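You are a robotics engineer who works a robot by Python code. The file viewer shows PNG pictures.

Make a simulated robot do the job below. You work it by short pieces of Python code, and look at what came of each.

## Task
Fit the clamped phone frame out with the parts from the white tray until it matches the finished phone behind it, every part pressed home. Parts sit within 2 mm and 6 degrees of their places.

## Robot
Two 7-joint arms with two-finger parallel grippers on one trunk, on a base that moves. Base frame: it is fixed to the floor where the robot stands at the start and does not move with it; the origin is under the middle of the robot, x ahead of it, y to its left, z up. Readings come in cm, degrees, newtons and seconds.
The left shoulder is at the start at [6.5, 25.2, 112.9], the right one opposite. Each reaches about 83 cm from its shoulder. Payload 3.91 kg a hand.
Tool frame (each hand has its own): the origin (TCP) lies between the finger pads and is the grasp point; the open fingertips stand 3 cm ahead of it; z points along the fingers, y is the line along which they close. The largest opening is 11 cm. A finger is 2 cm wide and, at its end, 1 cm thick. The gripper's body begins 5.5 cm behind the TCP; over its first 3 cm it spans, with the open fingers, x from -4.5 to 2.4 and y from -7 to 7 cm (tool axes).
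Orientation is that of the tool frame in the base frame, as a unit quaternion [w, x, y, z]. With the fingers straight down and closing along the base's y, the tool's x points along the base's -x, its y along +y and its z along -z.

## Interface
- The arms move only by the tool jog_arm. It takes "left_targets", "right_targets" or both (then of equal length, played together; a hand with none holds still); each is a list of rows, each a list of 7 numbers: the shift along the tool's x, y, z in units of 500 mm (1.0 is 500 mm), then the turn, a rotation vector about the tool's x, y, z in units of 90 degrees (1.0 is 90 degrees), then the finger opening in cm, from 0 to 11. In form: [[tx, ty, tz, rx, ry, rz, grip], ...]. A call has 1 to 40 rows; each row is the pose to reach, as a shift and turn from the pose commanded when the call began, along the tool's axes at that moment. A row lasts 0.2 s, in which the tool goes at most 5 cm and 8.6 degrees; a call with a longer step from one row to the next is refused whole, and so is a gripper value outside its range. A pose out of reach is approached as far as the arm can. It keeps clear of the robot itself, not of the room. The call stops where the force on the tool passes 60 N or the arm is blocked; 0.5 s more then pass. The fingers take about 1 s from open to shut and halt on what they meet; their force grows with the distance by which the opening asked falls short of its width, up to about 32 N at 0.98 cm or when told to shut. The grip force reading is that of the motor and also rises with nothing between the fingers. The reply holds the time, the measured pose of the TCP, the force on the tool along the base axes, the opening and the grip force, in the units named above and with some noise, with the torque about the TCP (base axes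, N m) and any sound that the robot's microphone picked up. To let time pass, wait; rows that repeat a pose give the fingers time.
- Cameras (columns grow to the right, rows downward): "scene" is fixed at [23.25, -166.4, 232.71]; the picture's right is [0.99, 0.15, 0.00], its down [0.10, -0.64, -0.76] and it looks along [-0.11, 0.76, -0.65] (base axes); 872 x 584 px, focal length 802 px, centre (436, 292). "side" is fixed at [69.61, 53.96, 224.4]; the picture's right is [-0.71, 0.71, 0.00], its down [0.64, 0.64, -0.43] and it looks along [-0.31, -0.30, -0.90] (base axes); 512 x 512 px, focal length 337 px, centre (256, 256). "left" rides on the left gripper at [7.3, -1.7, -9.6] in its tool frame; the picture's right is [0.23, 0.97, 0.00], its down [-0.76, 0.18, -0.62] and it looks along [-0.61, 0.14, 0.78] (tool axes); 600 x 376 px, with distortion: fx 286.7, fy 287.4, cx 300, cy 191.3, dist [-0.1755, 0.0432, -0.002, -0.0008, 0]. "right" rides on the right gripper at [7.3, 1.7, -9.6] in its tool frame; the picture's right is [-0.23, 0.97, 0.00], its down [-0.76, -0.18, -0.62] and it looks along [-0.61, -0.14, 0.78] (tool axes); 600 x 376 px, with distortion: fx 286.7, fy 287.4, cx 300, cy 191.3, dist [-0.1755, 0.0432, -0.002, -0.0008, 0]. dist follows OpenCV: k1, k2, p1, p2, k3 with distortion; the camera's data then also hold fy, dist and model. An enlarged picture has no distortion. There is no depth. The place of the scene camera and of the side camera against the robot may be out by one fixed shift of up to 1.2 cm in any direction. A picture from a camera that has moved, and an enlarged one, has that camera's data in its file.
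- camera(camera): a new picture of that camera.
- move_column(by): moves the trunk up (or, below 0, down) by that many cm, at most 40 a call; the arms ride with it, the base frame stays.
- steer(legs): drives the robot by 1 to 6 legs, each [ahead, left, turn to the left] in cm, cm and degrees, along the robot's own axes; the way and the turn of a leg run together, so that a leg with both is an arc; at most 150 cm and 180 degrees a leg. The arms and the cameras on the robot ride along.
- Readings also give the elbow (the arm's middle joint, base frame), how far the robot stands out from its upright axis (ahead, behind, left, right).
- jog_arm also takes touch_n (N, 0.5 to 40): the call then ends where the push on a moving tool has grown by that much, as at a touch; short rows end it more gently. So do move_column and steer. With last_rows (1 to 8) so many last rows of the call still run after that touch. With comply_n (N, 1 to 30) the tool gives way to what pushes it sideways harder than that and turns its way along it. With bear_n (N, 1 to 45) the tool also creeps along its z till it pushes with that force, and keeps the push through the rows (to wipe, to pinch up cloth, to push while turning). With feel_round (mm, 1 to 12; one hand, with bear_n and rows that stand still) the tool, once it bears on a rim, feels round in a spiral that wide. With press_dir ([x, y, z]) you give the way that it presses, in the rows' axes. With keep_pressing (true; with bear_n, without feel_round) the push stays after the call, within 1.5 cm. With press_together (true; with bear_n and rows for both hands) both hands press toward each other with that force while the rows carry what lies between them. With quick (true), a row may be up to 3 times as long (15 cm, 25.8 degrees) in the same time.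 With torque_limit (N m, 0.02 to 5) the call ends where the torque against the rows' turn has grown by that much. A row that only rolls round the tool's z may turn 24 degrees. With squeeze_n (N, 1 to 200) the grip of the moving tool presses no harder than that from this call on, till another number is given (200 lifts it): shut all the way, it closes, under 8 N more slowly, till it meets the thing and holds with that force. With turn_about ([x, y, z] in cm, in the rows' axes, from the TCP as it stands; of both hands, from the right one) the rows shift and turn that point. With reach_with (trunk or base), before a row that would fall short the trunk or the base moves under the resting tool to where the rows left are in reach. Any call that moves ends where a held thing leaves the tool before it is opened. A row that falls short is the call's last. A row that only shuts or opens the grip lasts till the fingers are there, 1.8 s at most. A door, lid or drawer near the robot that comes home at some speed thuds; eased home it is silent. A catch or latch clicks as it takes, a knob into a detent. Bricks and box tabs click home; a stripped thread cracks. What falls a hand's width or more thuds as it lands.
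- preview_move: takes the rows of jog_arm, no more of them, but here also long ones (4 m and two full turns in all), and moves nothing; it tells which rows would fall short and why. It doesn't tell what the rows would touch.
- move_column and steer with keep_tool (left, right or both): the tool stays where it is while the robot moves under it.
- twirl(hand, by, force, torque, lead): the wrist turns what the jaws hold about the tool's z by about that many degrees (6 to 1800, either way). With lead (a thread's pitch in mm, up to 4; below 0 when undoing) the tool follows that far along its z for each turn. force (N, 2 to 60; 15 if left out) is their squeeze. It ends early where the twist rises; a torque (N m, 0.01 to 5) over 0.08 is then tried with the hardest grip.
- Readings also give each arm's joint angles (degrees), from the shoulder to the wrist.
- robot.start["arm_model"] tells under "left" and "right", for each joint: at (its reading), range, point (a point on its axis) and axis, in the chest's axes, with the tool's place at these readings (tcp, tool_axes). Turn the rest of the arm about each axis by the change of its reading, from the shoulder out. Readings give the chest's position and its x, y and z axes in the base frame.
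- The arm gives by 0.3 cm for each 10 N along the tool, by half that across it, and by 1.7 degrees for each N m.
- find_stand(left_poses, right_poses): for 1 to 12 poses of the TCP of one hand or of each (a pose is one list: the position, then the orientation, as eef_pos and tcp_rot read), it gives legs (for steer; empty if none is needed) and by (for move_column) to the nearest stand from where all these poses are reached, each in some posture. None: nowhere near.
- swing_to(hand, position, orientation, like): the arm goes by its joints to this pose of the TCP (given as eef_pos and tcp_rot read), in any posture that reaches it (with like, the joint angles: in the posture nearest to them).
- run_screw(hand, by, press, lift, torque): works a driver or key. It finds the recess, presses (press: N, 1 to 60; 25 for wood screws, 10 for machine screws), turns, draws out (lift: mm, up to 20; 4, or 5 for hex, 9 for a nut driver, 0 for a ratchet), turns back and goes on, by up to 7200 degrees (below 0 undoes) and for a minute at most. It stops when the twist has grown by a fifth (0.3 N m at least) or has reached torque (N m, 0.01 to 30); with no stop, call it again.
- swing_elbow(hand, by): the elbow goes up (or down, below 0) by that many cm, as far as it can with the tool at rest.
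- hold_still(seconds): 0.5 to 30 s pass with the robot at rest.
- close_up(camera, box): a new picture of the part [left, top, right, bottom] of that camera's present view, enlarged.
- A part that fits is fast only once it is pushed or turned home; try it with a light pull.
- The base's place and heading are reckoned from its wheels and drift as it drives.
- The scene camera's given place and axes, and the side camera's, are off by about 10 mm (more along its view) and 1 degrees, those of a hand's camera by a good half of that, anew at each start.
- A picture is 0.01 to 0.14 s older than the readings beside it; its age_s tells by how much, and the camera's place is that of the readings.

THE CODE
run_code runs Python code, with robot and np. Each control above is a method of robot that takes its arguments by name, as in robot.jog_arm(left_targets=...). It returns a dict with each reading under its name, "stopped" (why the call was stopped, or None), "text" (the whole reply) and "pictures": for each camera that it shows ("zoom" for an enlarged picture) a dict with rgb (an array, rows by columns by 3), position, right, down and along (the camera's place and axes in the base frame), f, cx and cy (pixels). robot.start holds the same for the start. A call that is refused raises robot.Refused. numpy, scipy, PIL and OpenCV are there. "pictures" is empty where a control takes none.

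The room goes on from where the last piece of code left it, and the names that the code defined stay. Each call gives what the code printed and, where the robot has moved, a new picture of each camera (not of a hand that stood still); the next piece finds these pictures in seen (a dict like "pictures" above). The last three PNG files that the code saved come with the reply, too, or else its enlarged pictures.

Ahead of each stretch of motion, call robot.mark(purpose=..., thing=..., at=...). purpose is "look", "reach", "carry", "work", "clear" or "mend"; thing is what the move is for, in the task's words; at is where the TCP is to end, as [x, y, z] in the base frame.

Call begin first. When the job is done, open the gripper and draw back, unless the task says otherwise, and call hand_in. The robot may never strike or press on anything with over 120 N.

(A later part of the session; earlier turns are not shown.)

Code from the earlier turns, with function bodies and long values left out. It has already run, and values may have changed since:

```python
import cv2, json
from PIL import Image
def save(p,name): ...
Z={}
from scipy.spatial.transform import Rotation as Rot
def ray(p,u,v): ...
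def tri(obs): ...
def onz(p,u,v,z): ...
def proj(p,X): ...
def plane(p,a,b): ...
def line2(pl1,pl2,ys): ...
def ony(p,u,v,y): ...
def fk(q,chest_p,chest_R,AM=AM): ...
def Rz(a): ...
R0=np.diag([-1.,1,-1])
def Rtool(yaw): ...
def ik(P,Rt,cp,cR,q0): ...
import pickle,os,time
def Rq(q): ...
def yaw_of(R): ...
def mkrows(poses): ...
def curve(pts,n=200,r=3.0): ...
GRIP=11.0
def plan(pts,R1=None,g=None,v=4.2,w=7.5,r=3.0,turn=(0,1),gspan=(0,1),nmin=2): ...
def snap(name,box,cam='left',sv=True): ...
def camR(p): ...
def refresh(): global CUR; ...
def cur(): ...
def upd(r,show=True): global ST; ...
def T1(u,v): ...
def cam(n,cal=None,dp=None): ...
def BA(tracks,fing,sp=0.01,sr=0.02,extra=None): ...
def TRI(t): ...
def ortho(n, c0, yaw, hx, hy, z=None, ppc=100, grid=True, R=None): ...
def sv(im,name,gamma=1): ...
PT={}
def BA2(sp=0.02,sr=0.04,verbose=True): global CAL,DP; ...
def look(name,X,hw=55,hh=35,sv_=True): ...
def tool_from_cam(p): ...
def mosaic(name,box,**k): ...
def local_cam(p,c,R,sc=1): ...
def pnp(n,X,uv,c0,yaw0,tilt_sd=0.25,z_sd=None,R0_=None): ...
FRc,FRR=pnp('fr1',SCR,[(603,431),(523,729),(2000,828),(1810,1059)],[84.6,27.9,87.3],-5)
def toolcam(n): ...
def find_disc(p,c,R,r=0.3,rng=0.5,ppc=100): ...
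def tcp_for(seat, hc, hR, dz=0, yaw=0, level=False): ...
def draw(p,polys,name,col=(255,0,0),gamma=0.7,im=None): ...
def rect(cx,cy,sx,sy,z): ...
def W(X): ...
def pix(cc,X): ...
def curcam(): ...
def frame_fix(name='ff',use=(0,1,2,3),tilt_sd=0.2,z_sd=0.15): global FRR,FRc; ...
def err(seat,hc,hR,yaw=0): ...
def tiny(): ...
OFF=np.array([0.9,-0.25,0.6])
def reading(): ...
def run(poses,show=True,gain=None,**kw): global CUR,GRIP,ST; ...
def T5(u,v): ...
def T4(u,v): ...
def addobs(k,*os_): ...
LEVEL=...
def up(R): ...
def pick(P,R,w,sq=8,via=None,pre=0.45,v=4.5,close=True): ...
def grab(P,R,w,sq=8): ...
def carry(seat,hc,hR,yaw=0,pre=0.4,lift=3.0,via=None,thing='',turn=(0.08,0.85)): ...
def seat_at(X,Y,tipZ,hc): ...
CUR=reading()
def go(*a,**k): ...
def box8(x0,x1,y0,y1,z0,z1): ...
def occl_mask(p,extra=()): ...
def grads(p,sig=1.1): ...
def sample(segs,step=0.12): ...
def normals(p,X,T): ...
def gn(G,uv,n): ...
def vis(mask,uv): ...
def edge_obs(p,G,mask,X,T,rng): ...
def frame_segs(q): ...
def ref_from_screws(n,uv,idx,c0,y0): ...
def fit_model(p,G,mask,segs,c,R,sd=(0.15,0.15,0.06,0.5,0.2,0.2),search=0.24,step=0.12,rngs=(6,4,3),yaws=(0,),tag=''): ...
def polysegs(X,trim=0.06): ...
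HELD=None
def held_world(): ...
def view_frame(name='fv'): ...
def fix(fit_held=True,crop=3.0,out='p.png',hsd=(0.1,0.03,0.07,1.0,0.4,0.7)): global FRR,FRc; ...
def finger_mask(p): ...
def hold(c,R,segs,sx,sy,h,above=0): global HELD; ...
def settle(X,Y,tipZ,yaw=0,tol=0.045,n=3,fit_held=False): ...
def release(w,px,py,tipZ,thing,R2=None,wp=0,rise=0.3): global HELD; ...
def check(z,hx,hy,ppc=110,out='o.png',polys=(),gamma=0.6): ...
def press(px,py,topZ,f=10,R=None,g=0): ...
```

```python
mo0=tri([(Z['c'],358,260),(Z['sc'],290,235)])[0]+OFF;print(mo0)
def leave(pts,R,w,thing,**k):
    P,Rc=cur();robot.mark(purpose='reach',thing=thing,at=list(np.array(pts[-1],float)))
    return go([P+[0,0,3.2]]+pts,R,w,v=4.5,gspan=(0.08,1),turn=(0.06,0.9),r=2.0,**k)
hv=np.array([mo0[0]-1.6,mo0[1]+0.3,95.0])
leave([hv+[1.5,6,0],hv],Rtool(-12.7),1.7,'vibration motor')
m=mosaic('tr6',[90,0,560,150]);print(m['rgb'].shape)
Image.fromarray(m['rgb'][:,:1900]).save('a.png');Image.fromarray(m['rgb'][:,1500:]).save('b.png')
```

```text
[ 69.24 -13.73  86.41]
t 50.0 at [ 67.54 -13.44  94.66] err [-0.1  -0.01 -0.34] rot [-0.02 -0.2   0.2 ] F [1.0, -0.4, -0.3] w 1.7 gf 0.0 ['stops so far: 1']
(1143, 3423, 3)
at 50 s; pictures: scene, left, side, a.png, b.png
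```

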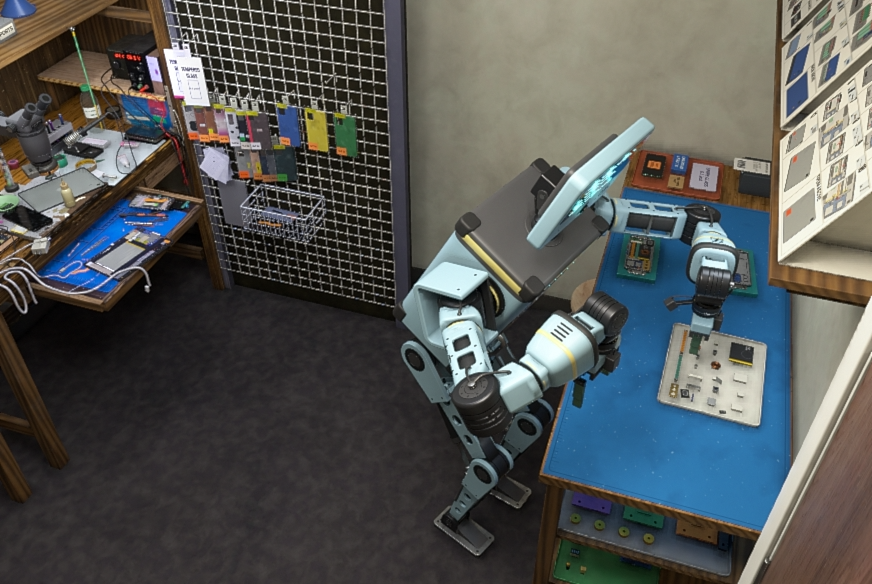

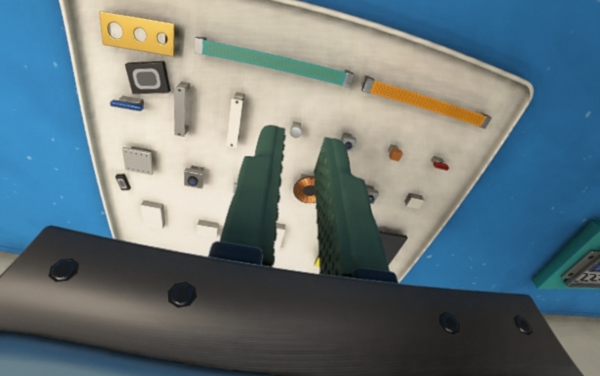

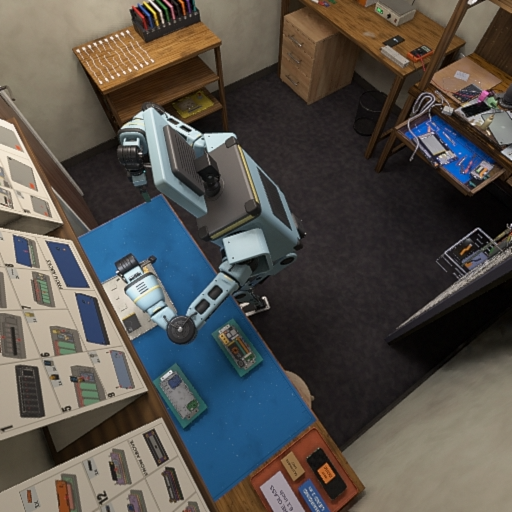

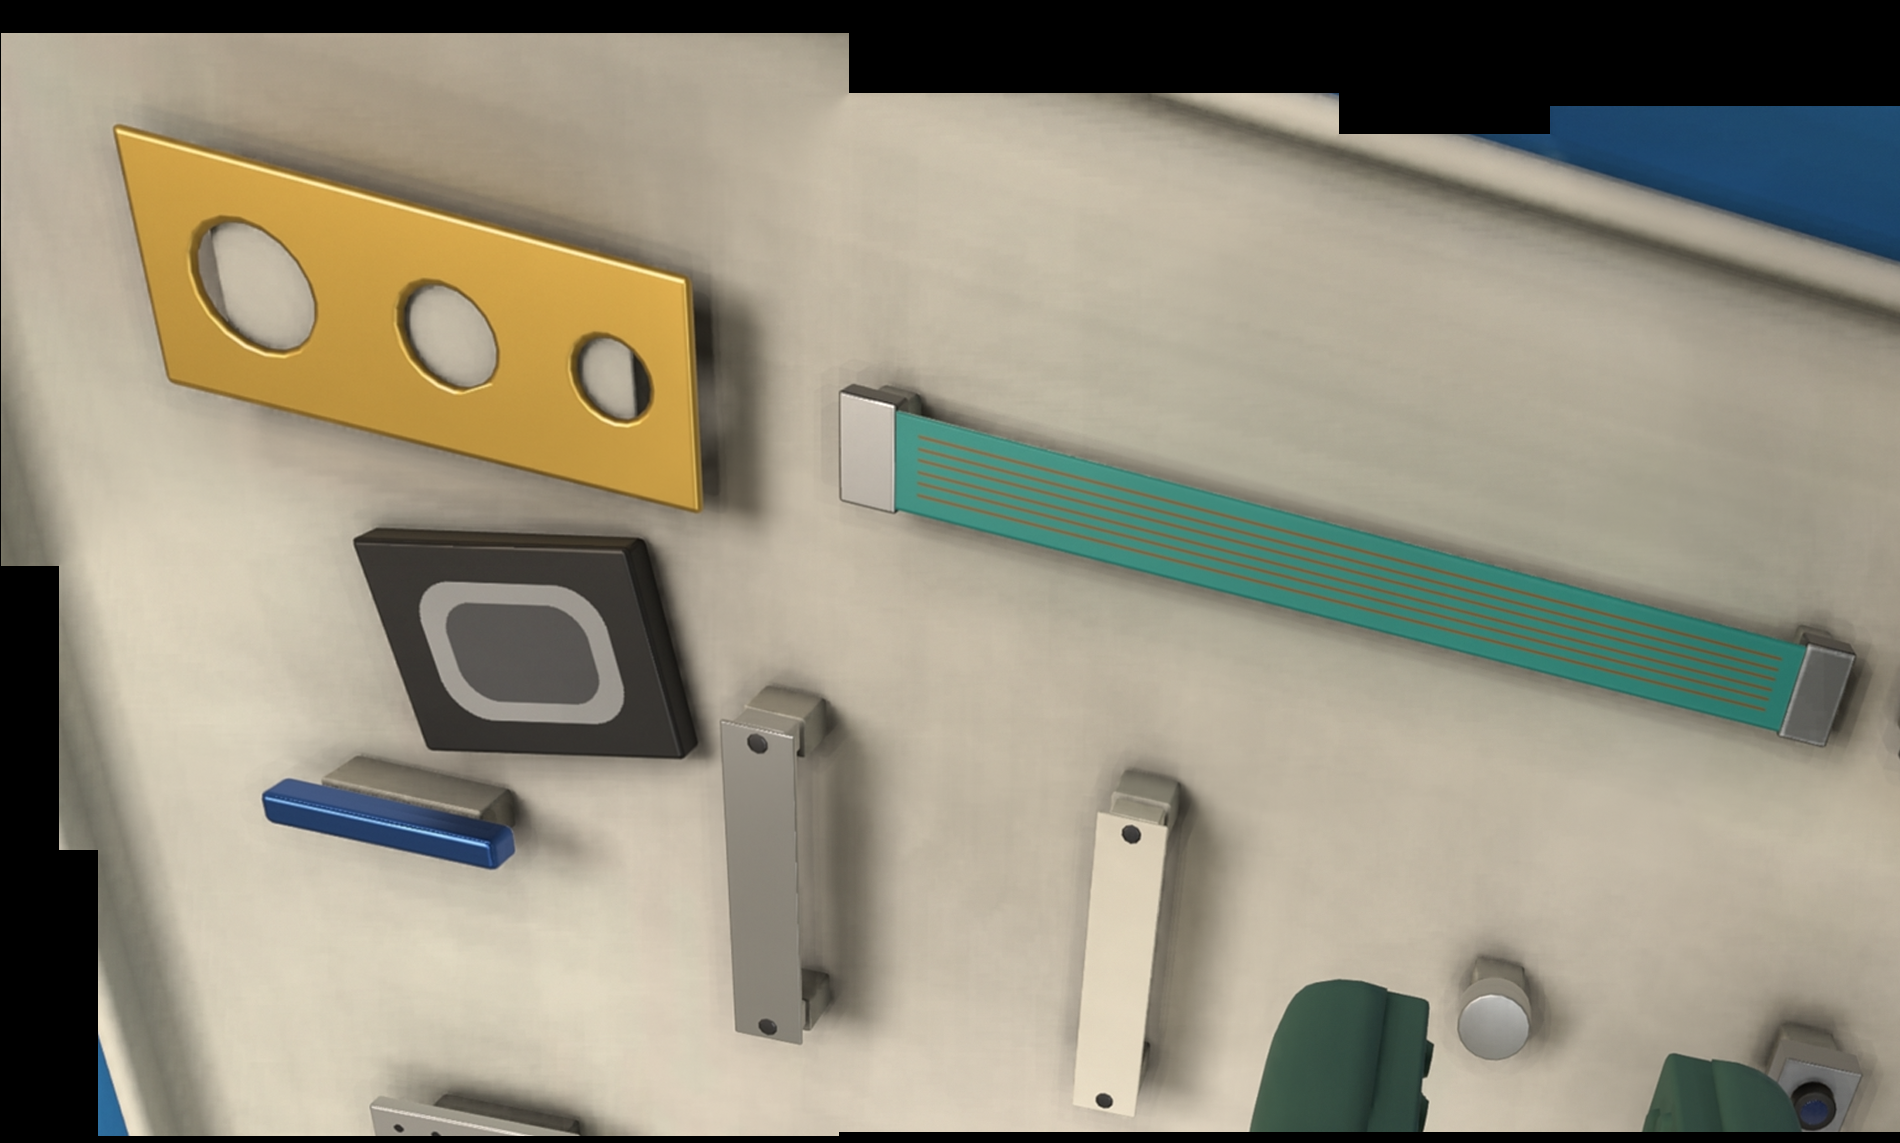

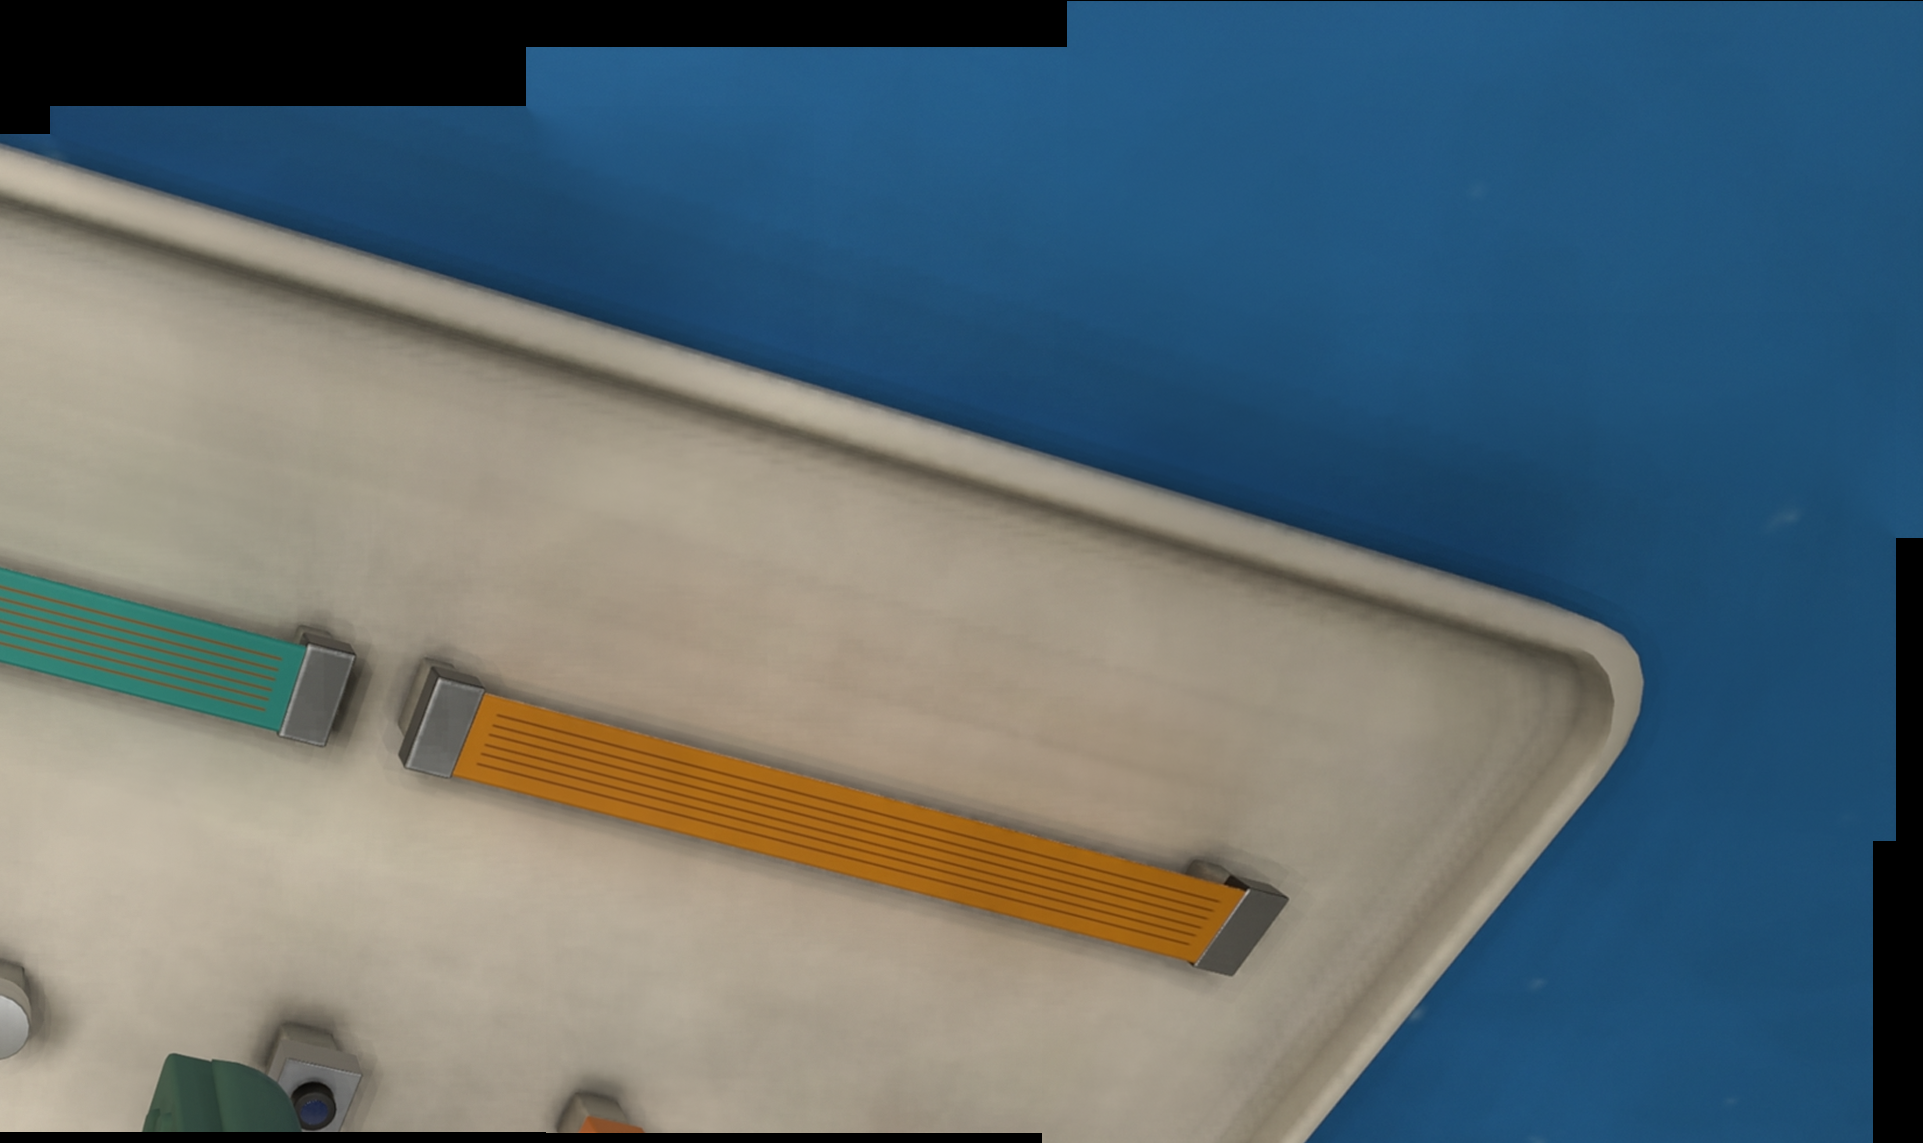

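```python
def T6(u,v): return ('tr6',u,v)
new={'TbrW2':(T6(1104,1100),),'TbrW1':(T6(1131,834),),'TbrG1':(T6(757,743),T1(428,106)),'TbrG2':(T6(767,1026),T1(629,417)),
'Tsp1':(T6(354,543),T1(133,129)),'Tsp3':(T6(682,757),T1(445,195)),'Tsp4':(T6(428,749),T1(308,309)),'Tsp2':(T6(624,550),),
'Tbl1':(T6(262,797),T1(205,400)),'Tbl2':(T6(497,846),T1(355,346)),'Tbl3':(T6(493,868),T1(368,372)),'Tbl4':(T6(268,822),T1(225,421)),
'Tof1':(T6(2696,964),('tr2',2118,720)),'Tof2':(T6(2750,890),('tr2',2210,704)),'Tof3':(T6(2788,899),('tr2',2206,750)),'Tof4':(T6(2733,976),('tr2',2117,765)),'TshL_d1':(T6(399,1128),)}
for k,v in new.items(): addobs(k,*v)
LEVEL+=[['TbrW1','TbrW2','TbrG1','TbrG2'],['Tsp1','Tsp2','Tsp3','Tsp4'],['Tbl%d'%i for i in(1,2,3,4)],['Tof%d'%i for i in(1,2,3,4)]]
s=BA2(0.05,0.1)
for k in new: print(k,PT[k])
p6=cam('tr6',dp=DP['tr6'])
print('motor',[onz(p6,1494,1027,z) for z in(86.5,86.57)],'d',np.linalg.norm(onz(p6,1458,1027,86.57)-onz(p6,1530,1027,86.57)))
GOLD=rect(0,0,1.86,4.47,0)
print(pnp(p6,GOLD,[(114,126),(169,380),(701,511),(688,279)],[63,-23,86.25],-13)[0])
zf=PT['Tof1'][2]
for nm,uv in [('teal',[(841,391),(841,500),(1825,746),(1855,656)]),('orange',[(1940,678),(1906,768),(2733,976),(2788,899)])]:
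    X=np.array([onz(p6,u,v,zf) for u,v in uv]);print(nm,X.mean(0),np.linalg.norm(X[0]-X[3]),np.linalg.norm(X[0]-X[1]),np.degrees(np.arctan2(*(X[3]+X[2]-X[0]-X[1])[[1,0]]))-90)
m=mosaic('tr7',[345,128,460,215]);save(m,'a.png')
```

```text
cal [-0.471, 0.156, 0.743, 0.225, 0.005, -0.025, 0.971, 0.084] sd [0.035, 0.023, 0.05, 0.071, 0.094, 0.087, 0.009, 0.019] rms 0.43723829033492184 max 2.6243005919966342
fin1 [-0.024, 0.012, -0.038, 0.039, 0.015, -0.008]
fin2 [0.024, -0.012, 0.038, 0.017, -0.012, -0.013]
tr1 [0.013, 0.018, 0.003, -0.042, 0.03, 0.059]
tr2 [0.031, -0.094, -0.038, -0.062, 0.011, -0.001]
tr3 [-0.035, 0.094, 0.064, 0.062, -0.027, -0.009]
tr4 [-0.031, -0.029, 0.002, 0.007, 0.031, 0.028]
tr6 [0.02, 0.01, -0.024, -0.012, -0.032, -0.045]
TbrW2 [ 70.13 -18.03  86.67]
TbrW1 [ 67.11 -17.35  86.67]
TbrG1 [ 66.26 -20.85  86.67]
TbrG2 [ 69.28 -21.55  86.67]
Tsp1 [ 64.68 -24.48  85.93]
Tsp3 [ 66.66 -21.97  85.92]
Tsp4 [ 66.63 -24.52  85.91]
Tsp2 [ 64.72 -21.96  85.92]
Tbl1 [ 66.86 -25.9   86.66]
Tbl2 [ 67.32 -23.75  86.67]
Tbl3 [ 67.56 -23.87  86.66]
Tbl4 [ 67.11 -25.94  86.66]
Tof1 [68.32 -1.13 86.63]
Tof2 [67.48 -0.96 86.64]
Tof3 [67.57 -0.51 86.64]
Tof4 [68.42 -0.69 86.64]
TshL_d1 [ 70.75 -26.2   86.43]
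motor [array([ 69.27, -13.72,  86.5 ]), array([ 69.23, -13.72,  86.57])] d 0.7785430439492159
pnp [62.903, -22.968, 86.256, -12.911, -0.111, 0.043] res px [-0.1 -0.5  0.7  0.4 -0.8  0.8  0.2 -0.6]
[ 62.9  -22.97  86.26]
teal [ 64.72 -14.94  86.63] 9.236096522471644 0.8774895374429246 -12.863525690650746
orange [66.97 -5.1  86.63] 9.241100971014166 0.8711892001889664 -12.887482899433763
at 50 s; pictures: a.png
```

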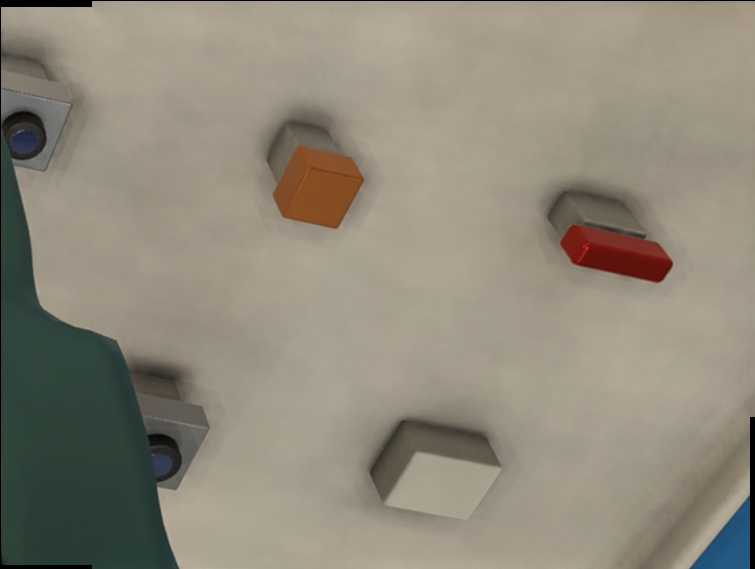

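```python
def uptcp(c,yaw,depth,off=0):
    return np.array(c,float)+Rz(yaw)@np.array([off,0,3-depth]),Rtool(yaw)
def take(P,R,w,thing,via=(),sq=8,dtol=0.05,ytol=0.08,xtol=0.15,v=4.5,lift=None,close=True,turn=(0.06,0.8)):
    P=np.array(P,float);ax=-R[:,2];P0,_=cur();robot.mark(purpose='reach',thing=thing,at=list(P))
    pts=([P0+[0,0,lift]] if lift else [])+list(via)+[P+ax*2.6,P+ax*0.1]
    poses=plan(pts,R,w,v=v,turn=turn,gspan=(0.08,1),r=2.0,nmin=4)
    last=poses[-1];d=np.linalg.norm(poses[-2][0]-last[0])
    if d>0.4: poses=poses[:-1]+[(last[0]+ax*0.25,R,w),last]
    r=run(poses,squeeze_n=200)
    if r['stopped']: raise RuntimeError(r['text'][-300:])
    for i in range(2):
        Pc,Rc=cur();e=up(R).T@(Pc-P)
        if abs(e[2])<=dtol and abs(e[1])<=ytol and abs(e[0])<=xtol: break
        run([(Pc-0.8*(Pc-P),Rc,w)])
    print('  grasp offset',up(R).T@(cur()[0]-P))
    if close: shut(sq)
def shut(sq=8):
    global CUR
    Pc,Rc=cur();run([(Pc,Rc,0)],squeeze_n=sq,gain=0.5)
def inhand(c,Rw):
    P,R=cur();h=up(R).T@(np.array(c,float)-P);h[1]=0
    return h,np.eye(3)
def circ(r,z=0,n=16,a0=0,a1=360):
    a=np.radians(np.linspace(a0,a1,n+1));X=np.c_[r*np.cos(a),r*np.sin(a),np.full(n+1,z)];return list(zip(X[:-1],X[1:]))
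def show_held(out='p.png',fit=True,hsd=(0.1,0.03,0.05,1.0,0.4,0.7),hw=45,hh=31):
    c,Rh=held_world();p=cam(look('h',c,hw,hh,False));P,R=cur()
    if fit:
        pt=local_cam(p,P,up(R));HELD['c'],HELD['R']=fit_model(pt,grads(p),finger_mask(p),HELD['segs'],HELD['c'],HELD['R'],sd=hsd,search=0.14,step=0.05,tag='held');print('  in hand',HELD['c'],Rot.from_matrix(HELD['R']).as_euler('xyz',degrees=True))
    c,Rh=held_world();draw(p,[c+np.array(s_)@Rh.T for s_ in HELD['segs']],out);return p
mo=np.array([69.23,-13.72,86.58])
take(*uptcp(mo,-12.8,0.18,0.55),1.6,'vibration motor',v=1.8)
hold(*inhand(mo,None),circ(0.39),0.8,0.8,0.42);print(HELD['c'])
show_held();
```

```text
t 51.6 at [ 69.84 -13.82  89.69] err [0.08 0.03 0.19] rot [-0.08 -0.12 -0.23] F [-0.3, 0.4, -0.6] w 1.58 gf 0.0 ['stops so far: 1']
t 52.1 at [ 69.83 -13.89  89.37] err [ 0.05 -0.06 -0.09] rot [-0.09  0.02  0.04] F [0.3, 0.2, -0.2] w 1.58 gf 0.0 ['stops so far: 1']
  grasp offset [ 0.08 -0.04 -0.03]
t 53.1 at [ 69.79 -13.91  89.41] err [-0.05 -0.02  0.03] rot [0.02 0.33 0.01] F [0.4, -0.6, 0.3] w 0.7 gf 9.5 ['stops so far: 1']
[-0.61  0.   -2.81]
held shift [ 0.07 -0.    0.05  0.15  0.15 -0.79] sd [0.022, 0.008, 0.042, 0.948] n 27/48 med 0.5px
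  in hand [-0.53 -0.   -2.75] [ 0.15 -0.79  0.15]
at 53 s; pictures: scene, left, side, p.png
```

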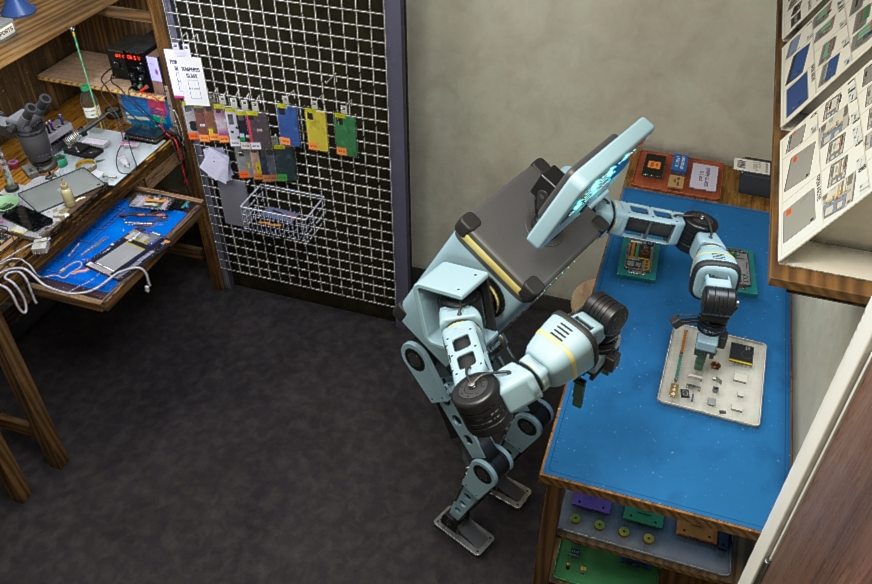

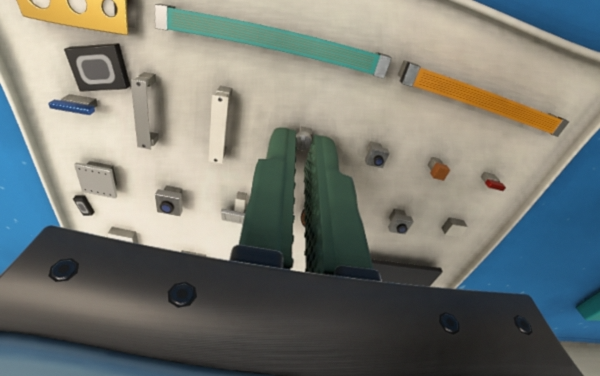

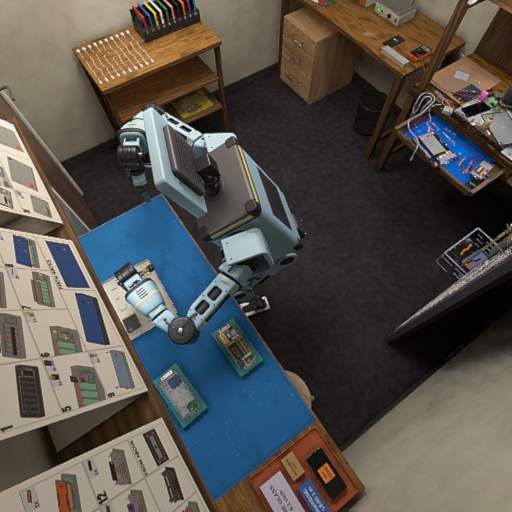

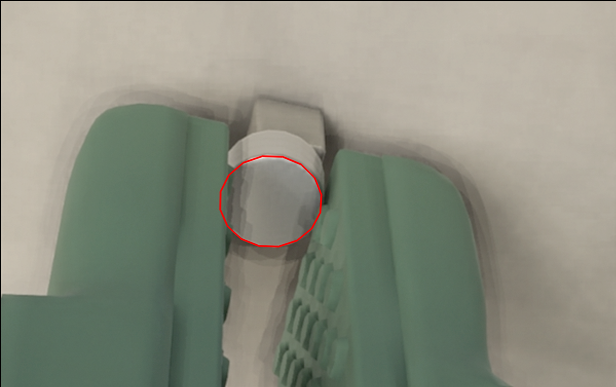

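```python
HELD['c']=np.array([-0.52,0,-2.77]);HELD['R']=np.eye(3)
def bring(X,Y,tipZ,thing,yaw=0,pre=0.3,lift=3.0,via=(),fit_held=True,turn=(0.08,0.85),level=False,**k):
    P,R=cur();P1,R1=tcp_for(seat_at(X,Y,tipZ,HELD['c']),HELD['c'],HELD['R'],0,yaw,level)
    robot.mark(purpose='carry',thing=thing,at=list(P1));top=max(P[2]+lift,P1[2]+2.6)
    poses=plan([[P[0],P[1],top]]+list(via)+[[P1[0],P1[1],top],P1+[0,0,pre]],R1,v=4.5,r=2.0,turn=turn)
    last=poses[-1]
    if np.linalg.norm(poses[-2][0]-last[0])>0.4: poses=poses[:-1]+[(last[0]+[0,0,0.25],R1,last[2]),last]
    r=run(poses)
    if r['stopped']: raise RuntimeError(r['text'][-300:])
    fix(fit_held,**k);return err(seat_at(X,Y,tipZ,HELD['c']),HELD['c'],HELD['R'],yaw)
def settle(X,Y,tipZ,yaw=0,tol=0.065,ztol=0.12,n=3,**k):
    seat=seat_at(X,Y,tipZ,HELD['c'])
    for i in range(n+1):
        e=err(seat,HELD['c'],HELD['R'],yaw);P,R=cur()
        dy=np.degrees(np.arctan2(*(FRR.T@up(R)@HELD['R'])[[1,0],0]))-yaw;dy=(dy+180)%360-180
        if np.abs(e[:2]).max()<tol and e[2]<ztol and abs(dy)<HELD.get('ytol',1.5): return True
        if i==n: return False
        g=0.85 if i==0 else 0.65;d=-FRR@np.array([g*e[0],g*e[1],e[2] if e[2]>0.05 else 0.5*min(e[2],0)])
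        R1=Rz(-dy*g)@R if abs(dy)>0.5*HELD.get('ytol',1.5) else R
        d=d+(up(R)-up(R1))@HELD['c']
        run(([(P+d*[1,1,0.5],R1,GRIP)] if abs(d[2])>0.2 else [])+[(P+d,R1,GRIP)]);fix(False,**k)
bring(0.88,5.58,0.28,'vibration motor',pre=0.2,crop=2.2)
```

```text
t 56.6 at [86.83 33.19 91.  ] err [ 0.01 -0.03  0.12] rot [ 0.02  0.15 -0.3 ] F [0.9, 1.0, -1.1] w 0.7 gf 10.0 ['stops so far: 1']
frame shift [-0.05 -0.01 -0.04  0.02 -0.15  0.07] sd [0.002, 0.007, 0.006, 0.027] n 426/704 med 0.8px
held shift [-0.03  0.    0.05 -0.07  0.01 -0.75] sd [0.028, 0.009, 0.052, 0.952] n 27/48 med 0.5px
  in hand [-0.55  0.   -2.72] [ 0.01 -0.75 -0.07]
part-seat (frame axes) [ 0.01 -0.01  0.43] yaw -0.32 tip Z 0.71
at 57 s; pictures: scene, left, side, p.png
```

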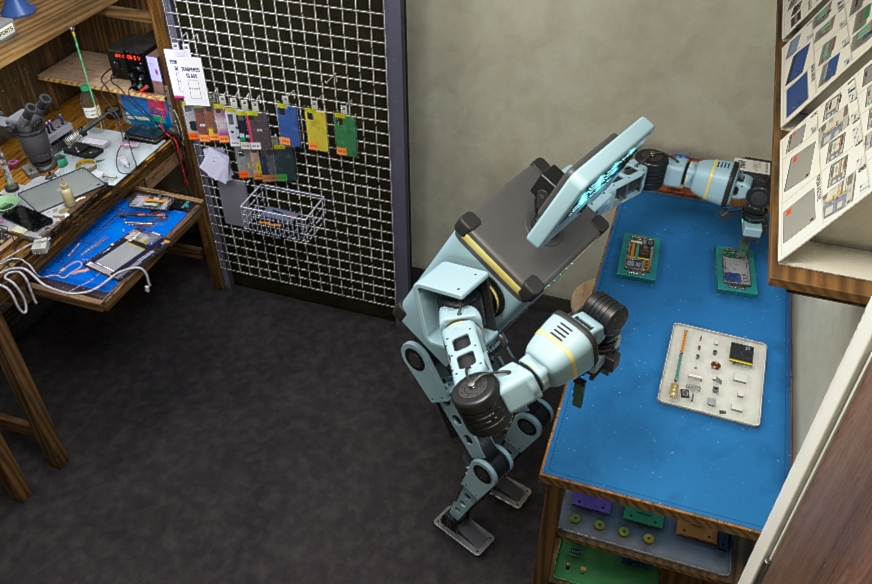

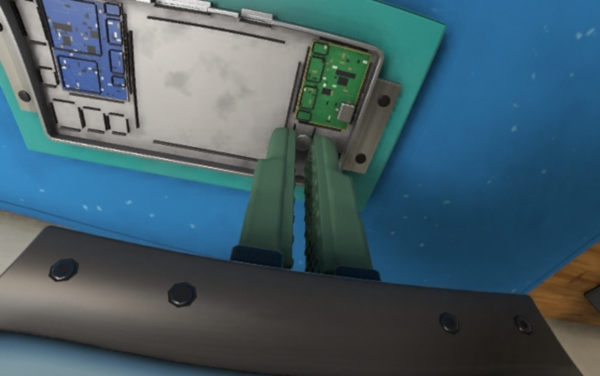

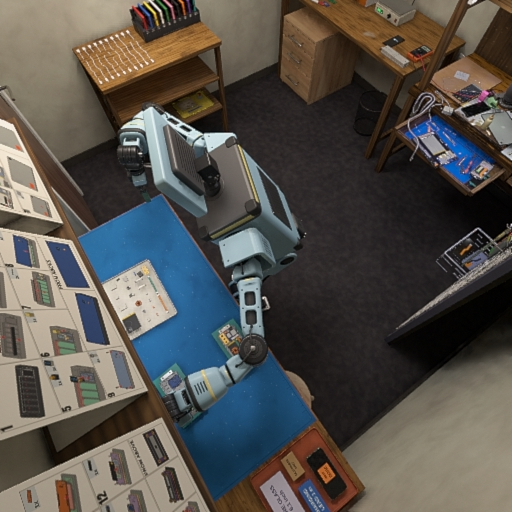

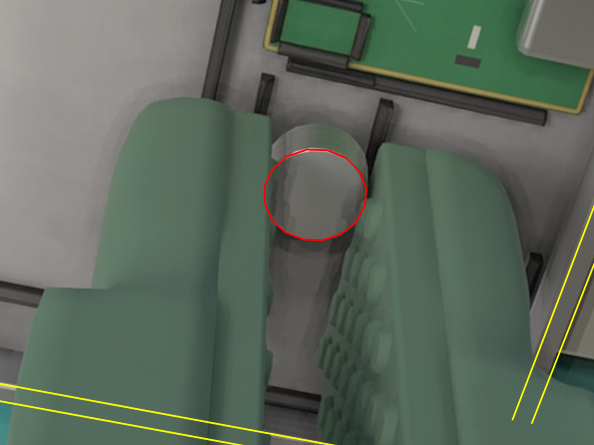

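```python
def push(tipZ,f=9,dxy=(0,0),over=0.75):
    P,R=cur();h=(FRR.T@(P+3*R[:,2]-FRc))[2]-tipZ;P=P+FRR@np.array([dxy[0],dxy[1],0])
    zs=list(np.arange(0.15,h+over,0.13));r=run([(P-[0,0,z],R,GRIP) for z in zs],touch_n=f)
    P,R=cur();print('  tip at',FRR.T@(P+3*R[:,2]-FRc),'SNAP' if 'snap' in r['text'] else 'no snap');return 'snap' in r['text']
robot.mark(purpose='work',thing='vibration motor',at=list(cur()[0]-[0,0,0.7]))
ok=push(0.02,dxy=(-0.02,0.01));fix(True,crop=2.2);err(np.array([0.88,5.58,0.25]),HELD['c'],HELD['R'])
```

```text
t 59.1 at [86.85 33.3  90.4 ] err [0.04 0.09 0.72] rot [-0.02  0.04 -0.  ] F [-1.4, -0.5, 1.4] w 0.7 gf 10.1 ['stops so far: 1', 'stopped in row 10 (left hand): the force on the tool changed']
  tip at [1.45 5.67 0.1 ] no snap
frame shift [-0.04 -0.04  0.01  0.03 -0.06 -0.04] sd [0.003, 0.006, 0.008, 0.026] n 434/704 med 0.5px
held shift [-0.02 -0.01  0.04  0.2   0.06 -0.74] sd [0.028, 0.009, 0.051, 0.947] n 26/48 med 0.5px
  in hand [-0.57 -0.   -2.68] [ 0.08 -1.49  0.13]
part-seat (frame axes) [-0.01  0.12  0.11] yaw -0.13 tip Z 0.04
at 59 s; pictures: scene, left, side, p.png
```

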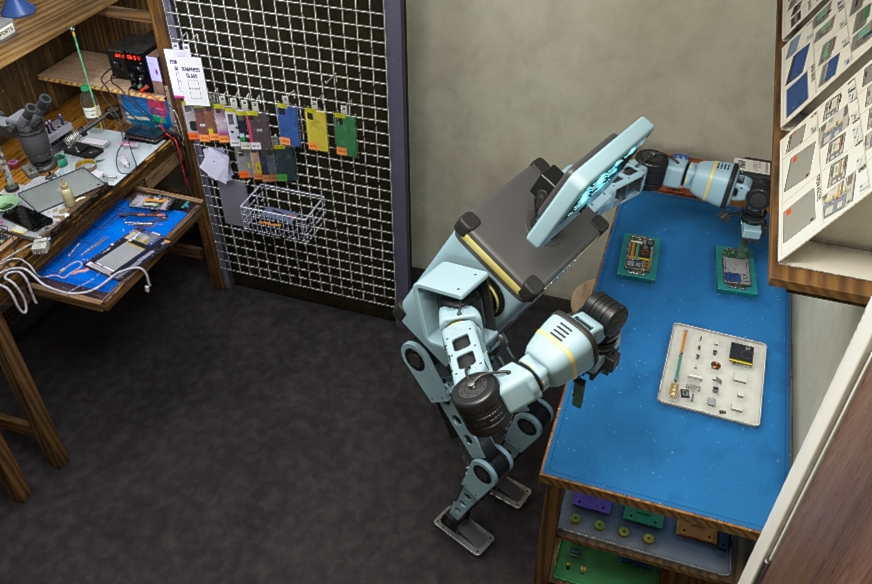

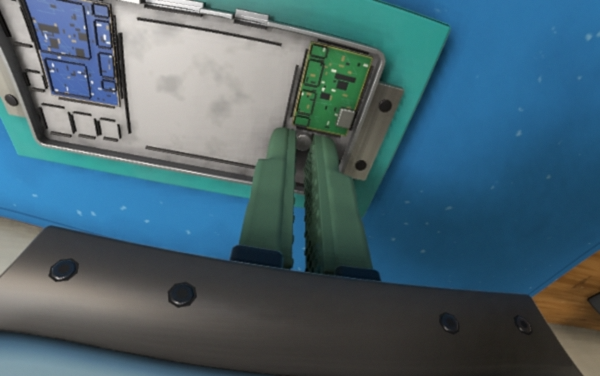

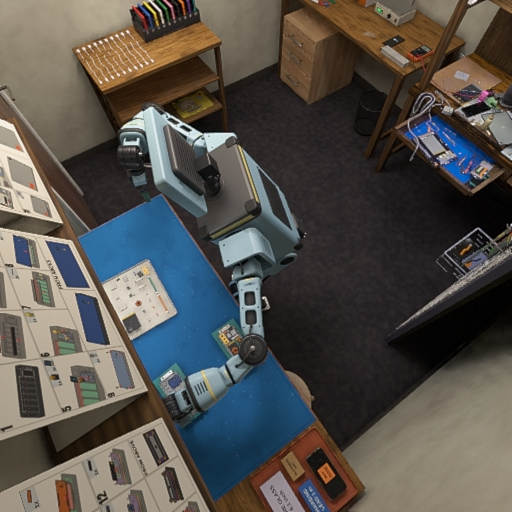

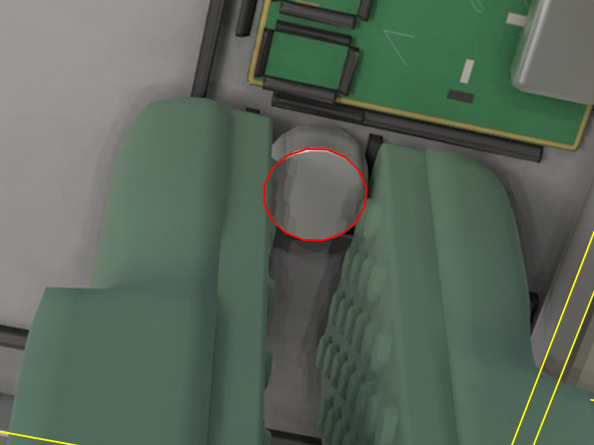

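```python
def release(w,px,py,tipZ,thing,R2=None,wp=0.0,rise=0.3,d=None):
    global HELD
    P,R=cur();R2=R if R2 is None else R2;P2=W([px,py,tipZ])-3*R2[:,2];pre=[]
    robot.mark(purpose='work',thing=thing,at=list(P2))
    if d is not None: P=P+FRR@np.array(d,float);pre=[(P,R,GRIP)]
    Pu=np.r_[P[:2],max(P[2]+rise,P2[2])]
    n=max(1,int(np.ceil(np.degrees(np.linalg.norm(Rot.from_matrix(R.T@R2).as_rotvec()))/7.5)),int(np.ceil(np.linalg.norm(P2-Pu)/1.0)));rv=Rot.from_matrix(R.T@R2).as_rotvec()
    r=run(pre+[(P,R,w),(Pu*.5+P*.5,R,w),(Pu,R,w)]+[(Pu+(P2-Pu)*i/n,R@Rot.from_rotvec(rv*i/n).as_matrix(),wp) for i in range(1,n+1)]);HELD=None
    return r
release(1.2,1.2,5.58,1.0,'vibration motor',d=(0,-0.08,0.03))
p=check(0.25,(-1,3),(4,7.5),ppc=130,polys=[np.array([a for a,b in circ(0.39)])+[0.88,5.58,0]])
```

```text
t 60.6 at [86.53 33.24 91.29] err [-0.08  0.03 -0.06] rot [ 0.11 -0.21  0.31] F [-0.9, 0.2, 0.0] w 0.01 gf 0.0 ['stops so far: 1']
frame shift [-0.07  0.02  0.03  0.05  0.01 -0.08] sd [0.003, 0.005, 0.006, 0.026] n 494/704 med 0.7px
at 61 s; pictures: scene, left, side, o.png
```

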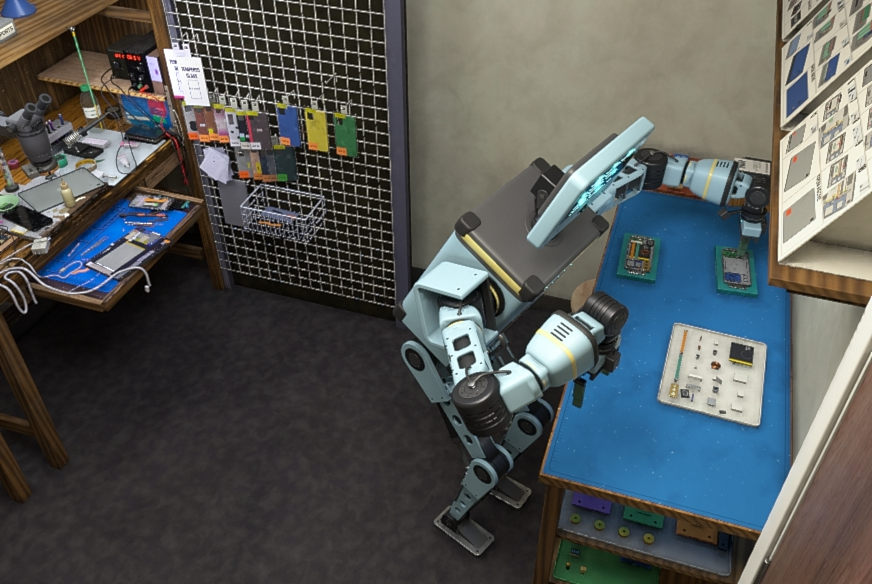

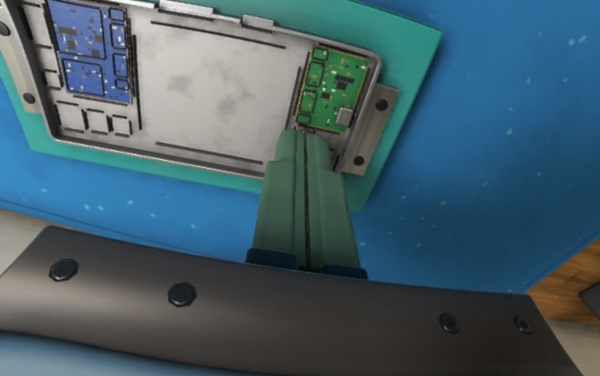

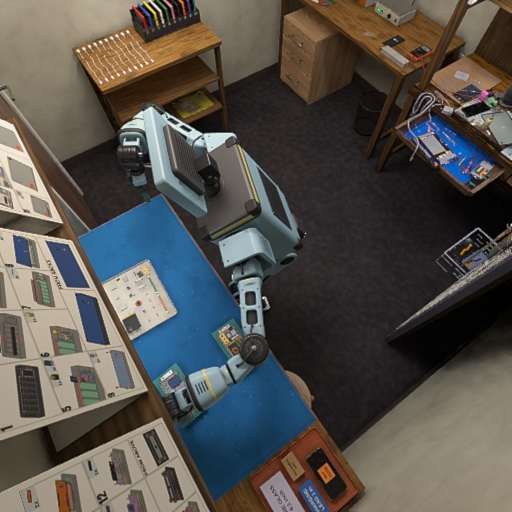

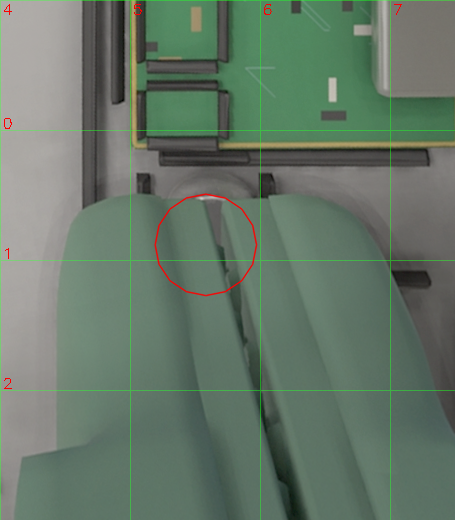

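```python
ok=press(1.15,5.55,0.25);tiny()
```

```text
t 62.8 at [86.62 33.25 90.67] err [0.11 0.02 0.98] rot [ 0.08 -0.14  0.19] F [0.4, 0.8, 3.0] w 0.01 gf 0.3 ['heard: snap', 'stops so far: 1', 'stopped in row 8 (left hand): the force on the tool changed ']
  tip at [1.26 5.58 0.29] SNAP
at 63 s; pictures: scene, left, side, n.png
```

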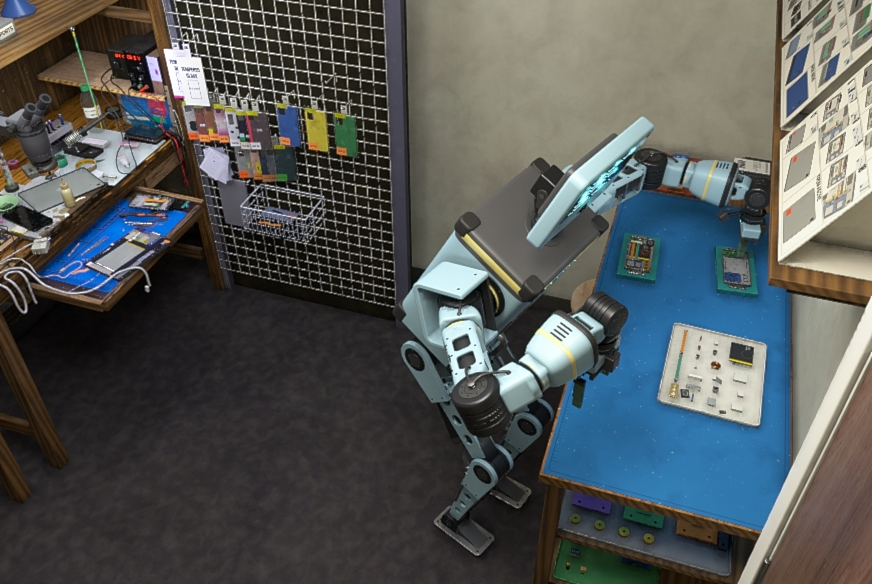

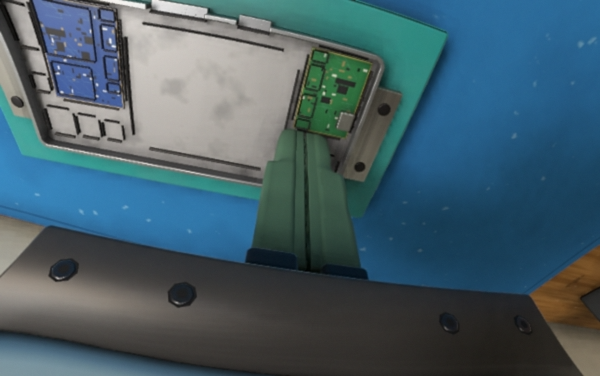

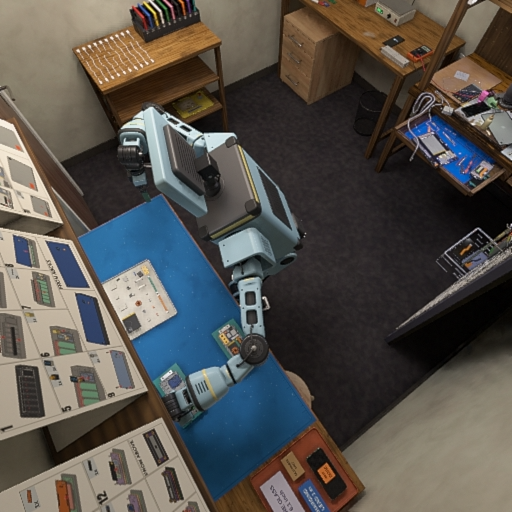

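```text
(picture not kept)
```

```python
_press=press
def press(*a,**k):
    global CUR
    ok=_press(*a,**k);CUR=(CUR[0]-[0,0,0.22],CUR[1]);return ok
CUR=(CUR[0]-[0,0,0.22],CUR[1])
Q=np.array([PT['Tss%d'%i] for i in(1,2,3,4)]);ssc=Q.mean(0);a=Q[2]+Q[3]-Q[0]-Q[1];a/=np.linalg.norm(a);b=Q[1]+Q[2]-Q[0]-Q[3];b-=a*(a@b);b/=np.linalg.norm(b);ssR=np.array([a,b,np.cross(a,b)]).T
print(ssc,Rot.from_matrix(ssR).as_euler('xyz',degrees=True))
Pg=ssc+ssR@np.array([-0.3,0,3-0.17]);Rg=ssR@R0;print(Pg)
P0,_=cur();poses=plan([P0+[0,0,3.2],Pg+[1.5,6,4.5],Pg+ssR[:,2]*2.6,Pg],Rg,2.2,v=4.5,turn=(0.06,0.8),r=2)
t=robot.preview_move(left_targets=mkrows(poses))['text'];print(t);assert t.startswith('every')
take(Pg,Rg,2.2,'small shield',via=[Pg+[1.5,6,4.5]],lift=3.2,close=False)
SS=rect(0,0,1.8,1.4,0)
p=cam(look('h',ssc,48,40,False));draw(p,polysegs(ssc+SS@ssR.T) and [ssc+SS@ssR.T],'p.png');
```

```text
[ 74.51 -17.89  86.16] [  0.21  30.18 -15.04]
[ 75.63 -18.2   88.75]
every row is in reach
t 66.6 at [ 75.53 -18.4   88.86] err [-0.16 -0.18  0.02] rot [-0.08  0.11 -0.06] F [0.1, 0.6, -1.0] w 2.18 gf 0.1 ['stops so far: 1']
t 67.2 at [ 75.59 -18.16  88.96] err [-0.03  0.08  0.18] rot [-0.04  0.03  0.02] F [-0.3, 0.3, -0.9] w 2.18 gf 0.1 ['stops so far: 1']
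t 67.7 at [ 75.59 -18.17  88.79] err [-0.04  0.03 -0.01] rot [0.01 0.02 0.03] F [-0.3, -0.2, 0.2] w 2.18 gf 0.1 ['stops so far: 1']
  grasp offset [-0.07  0.03  0.  ]
at 68 s; pictures: scene, left, side, p.png
```

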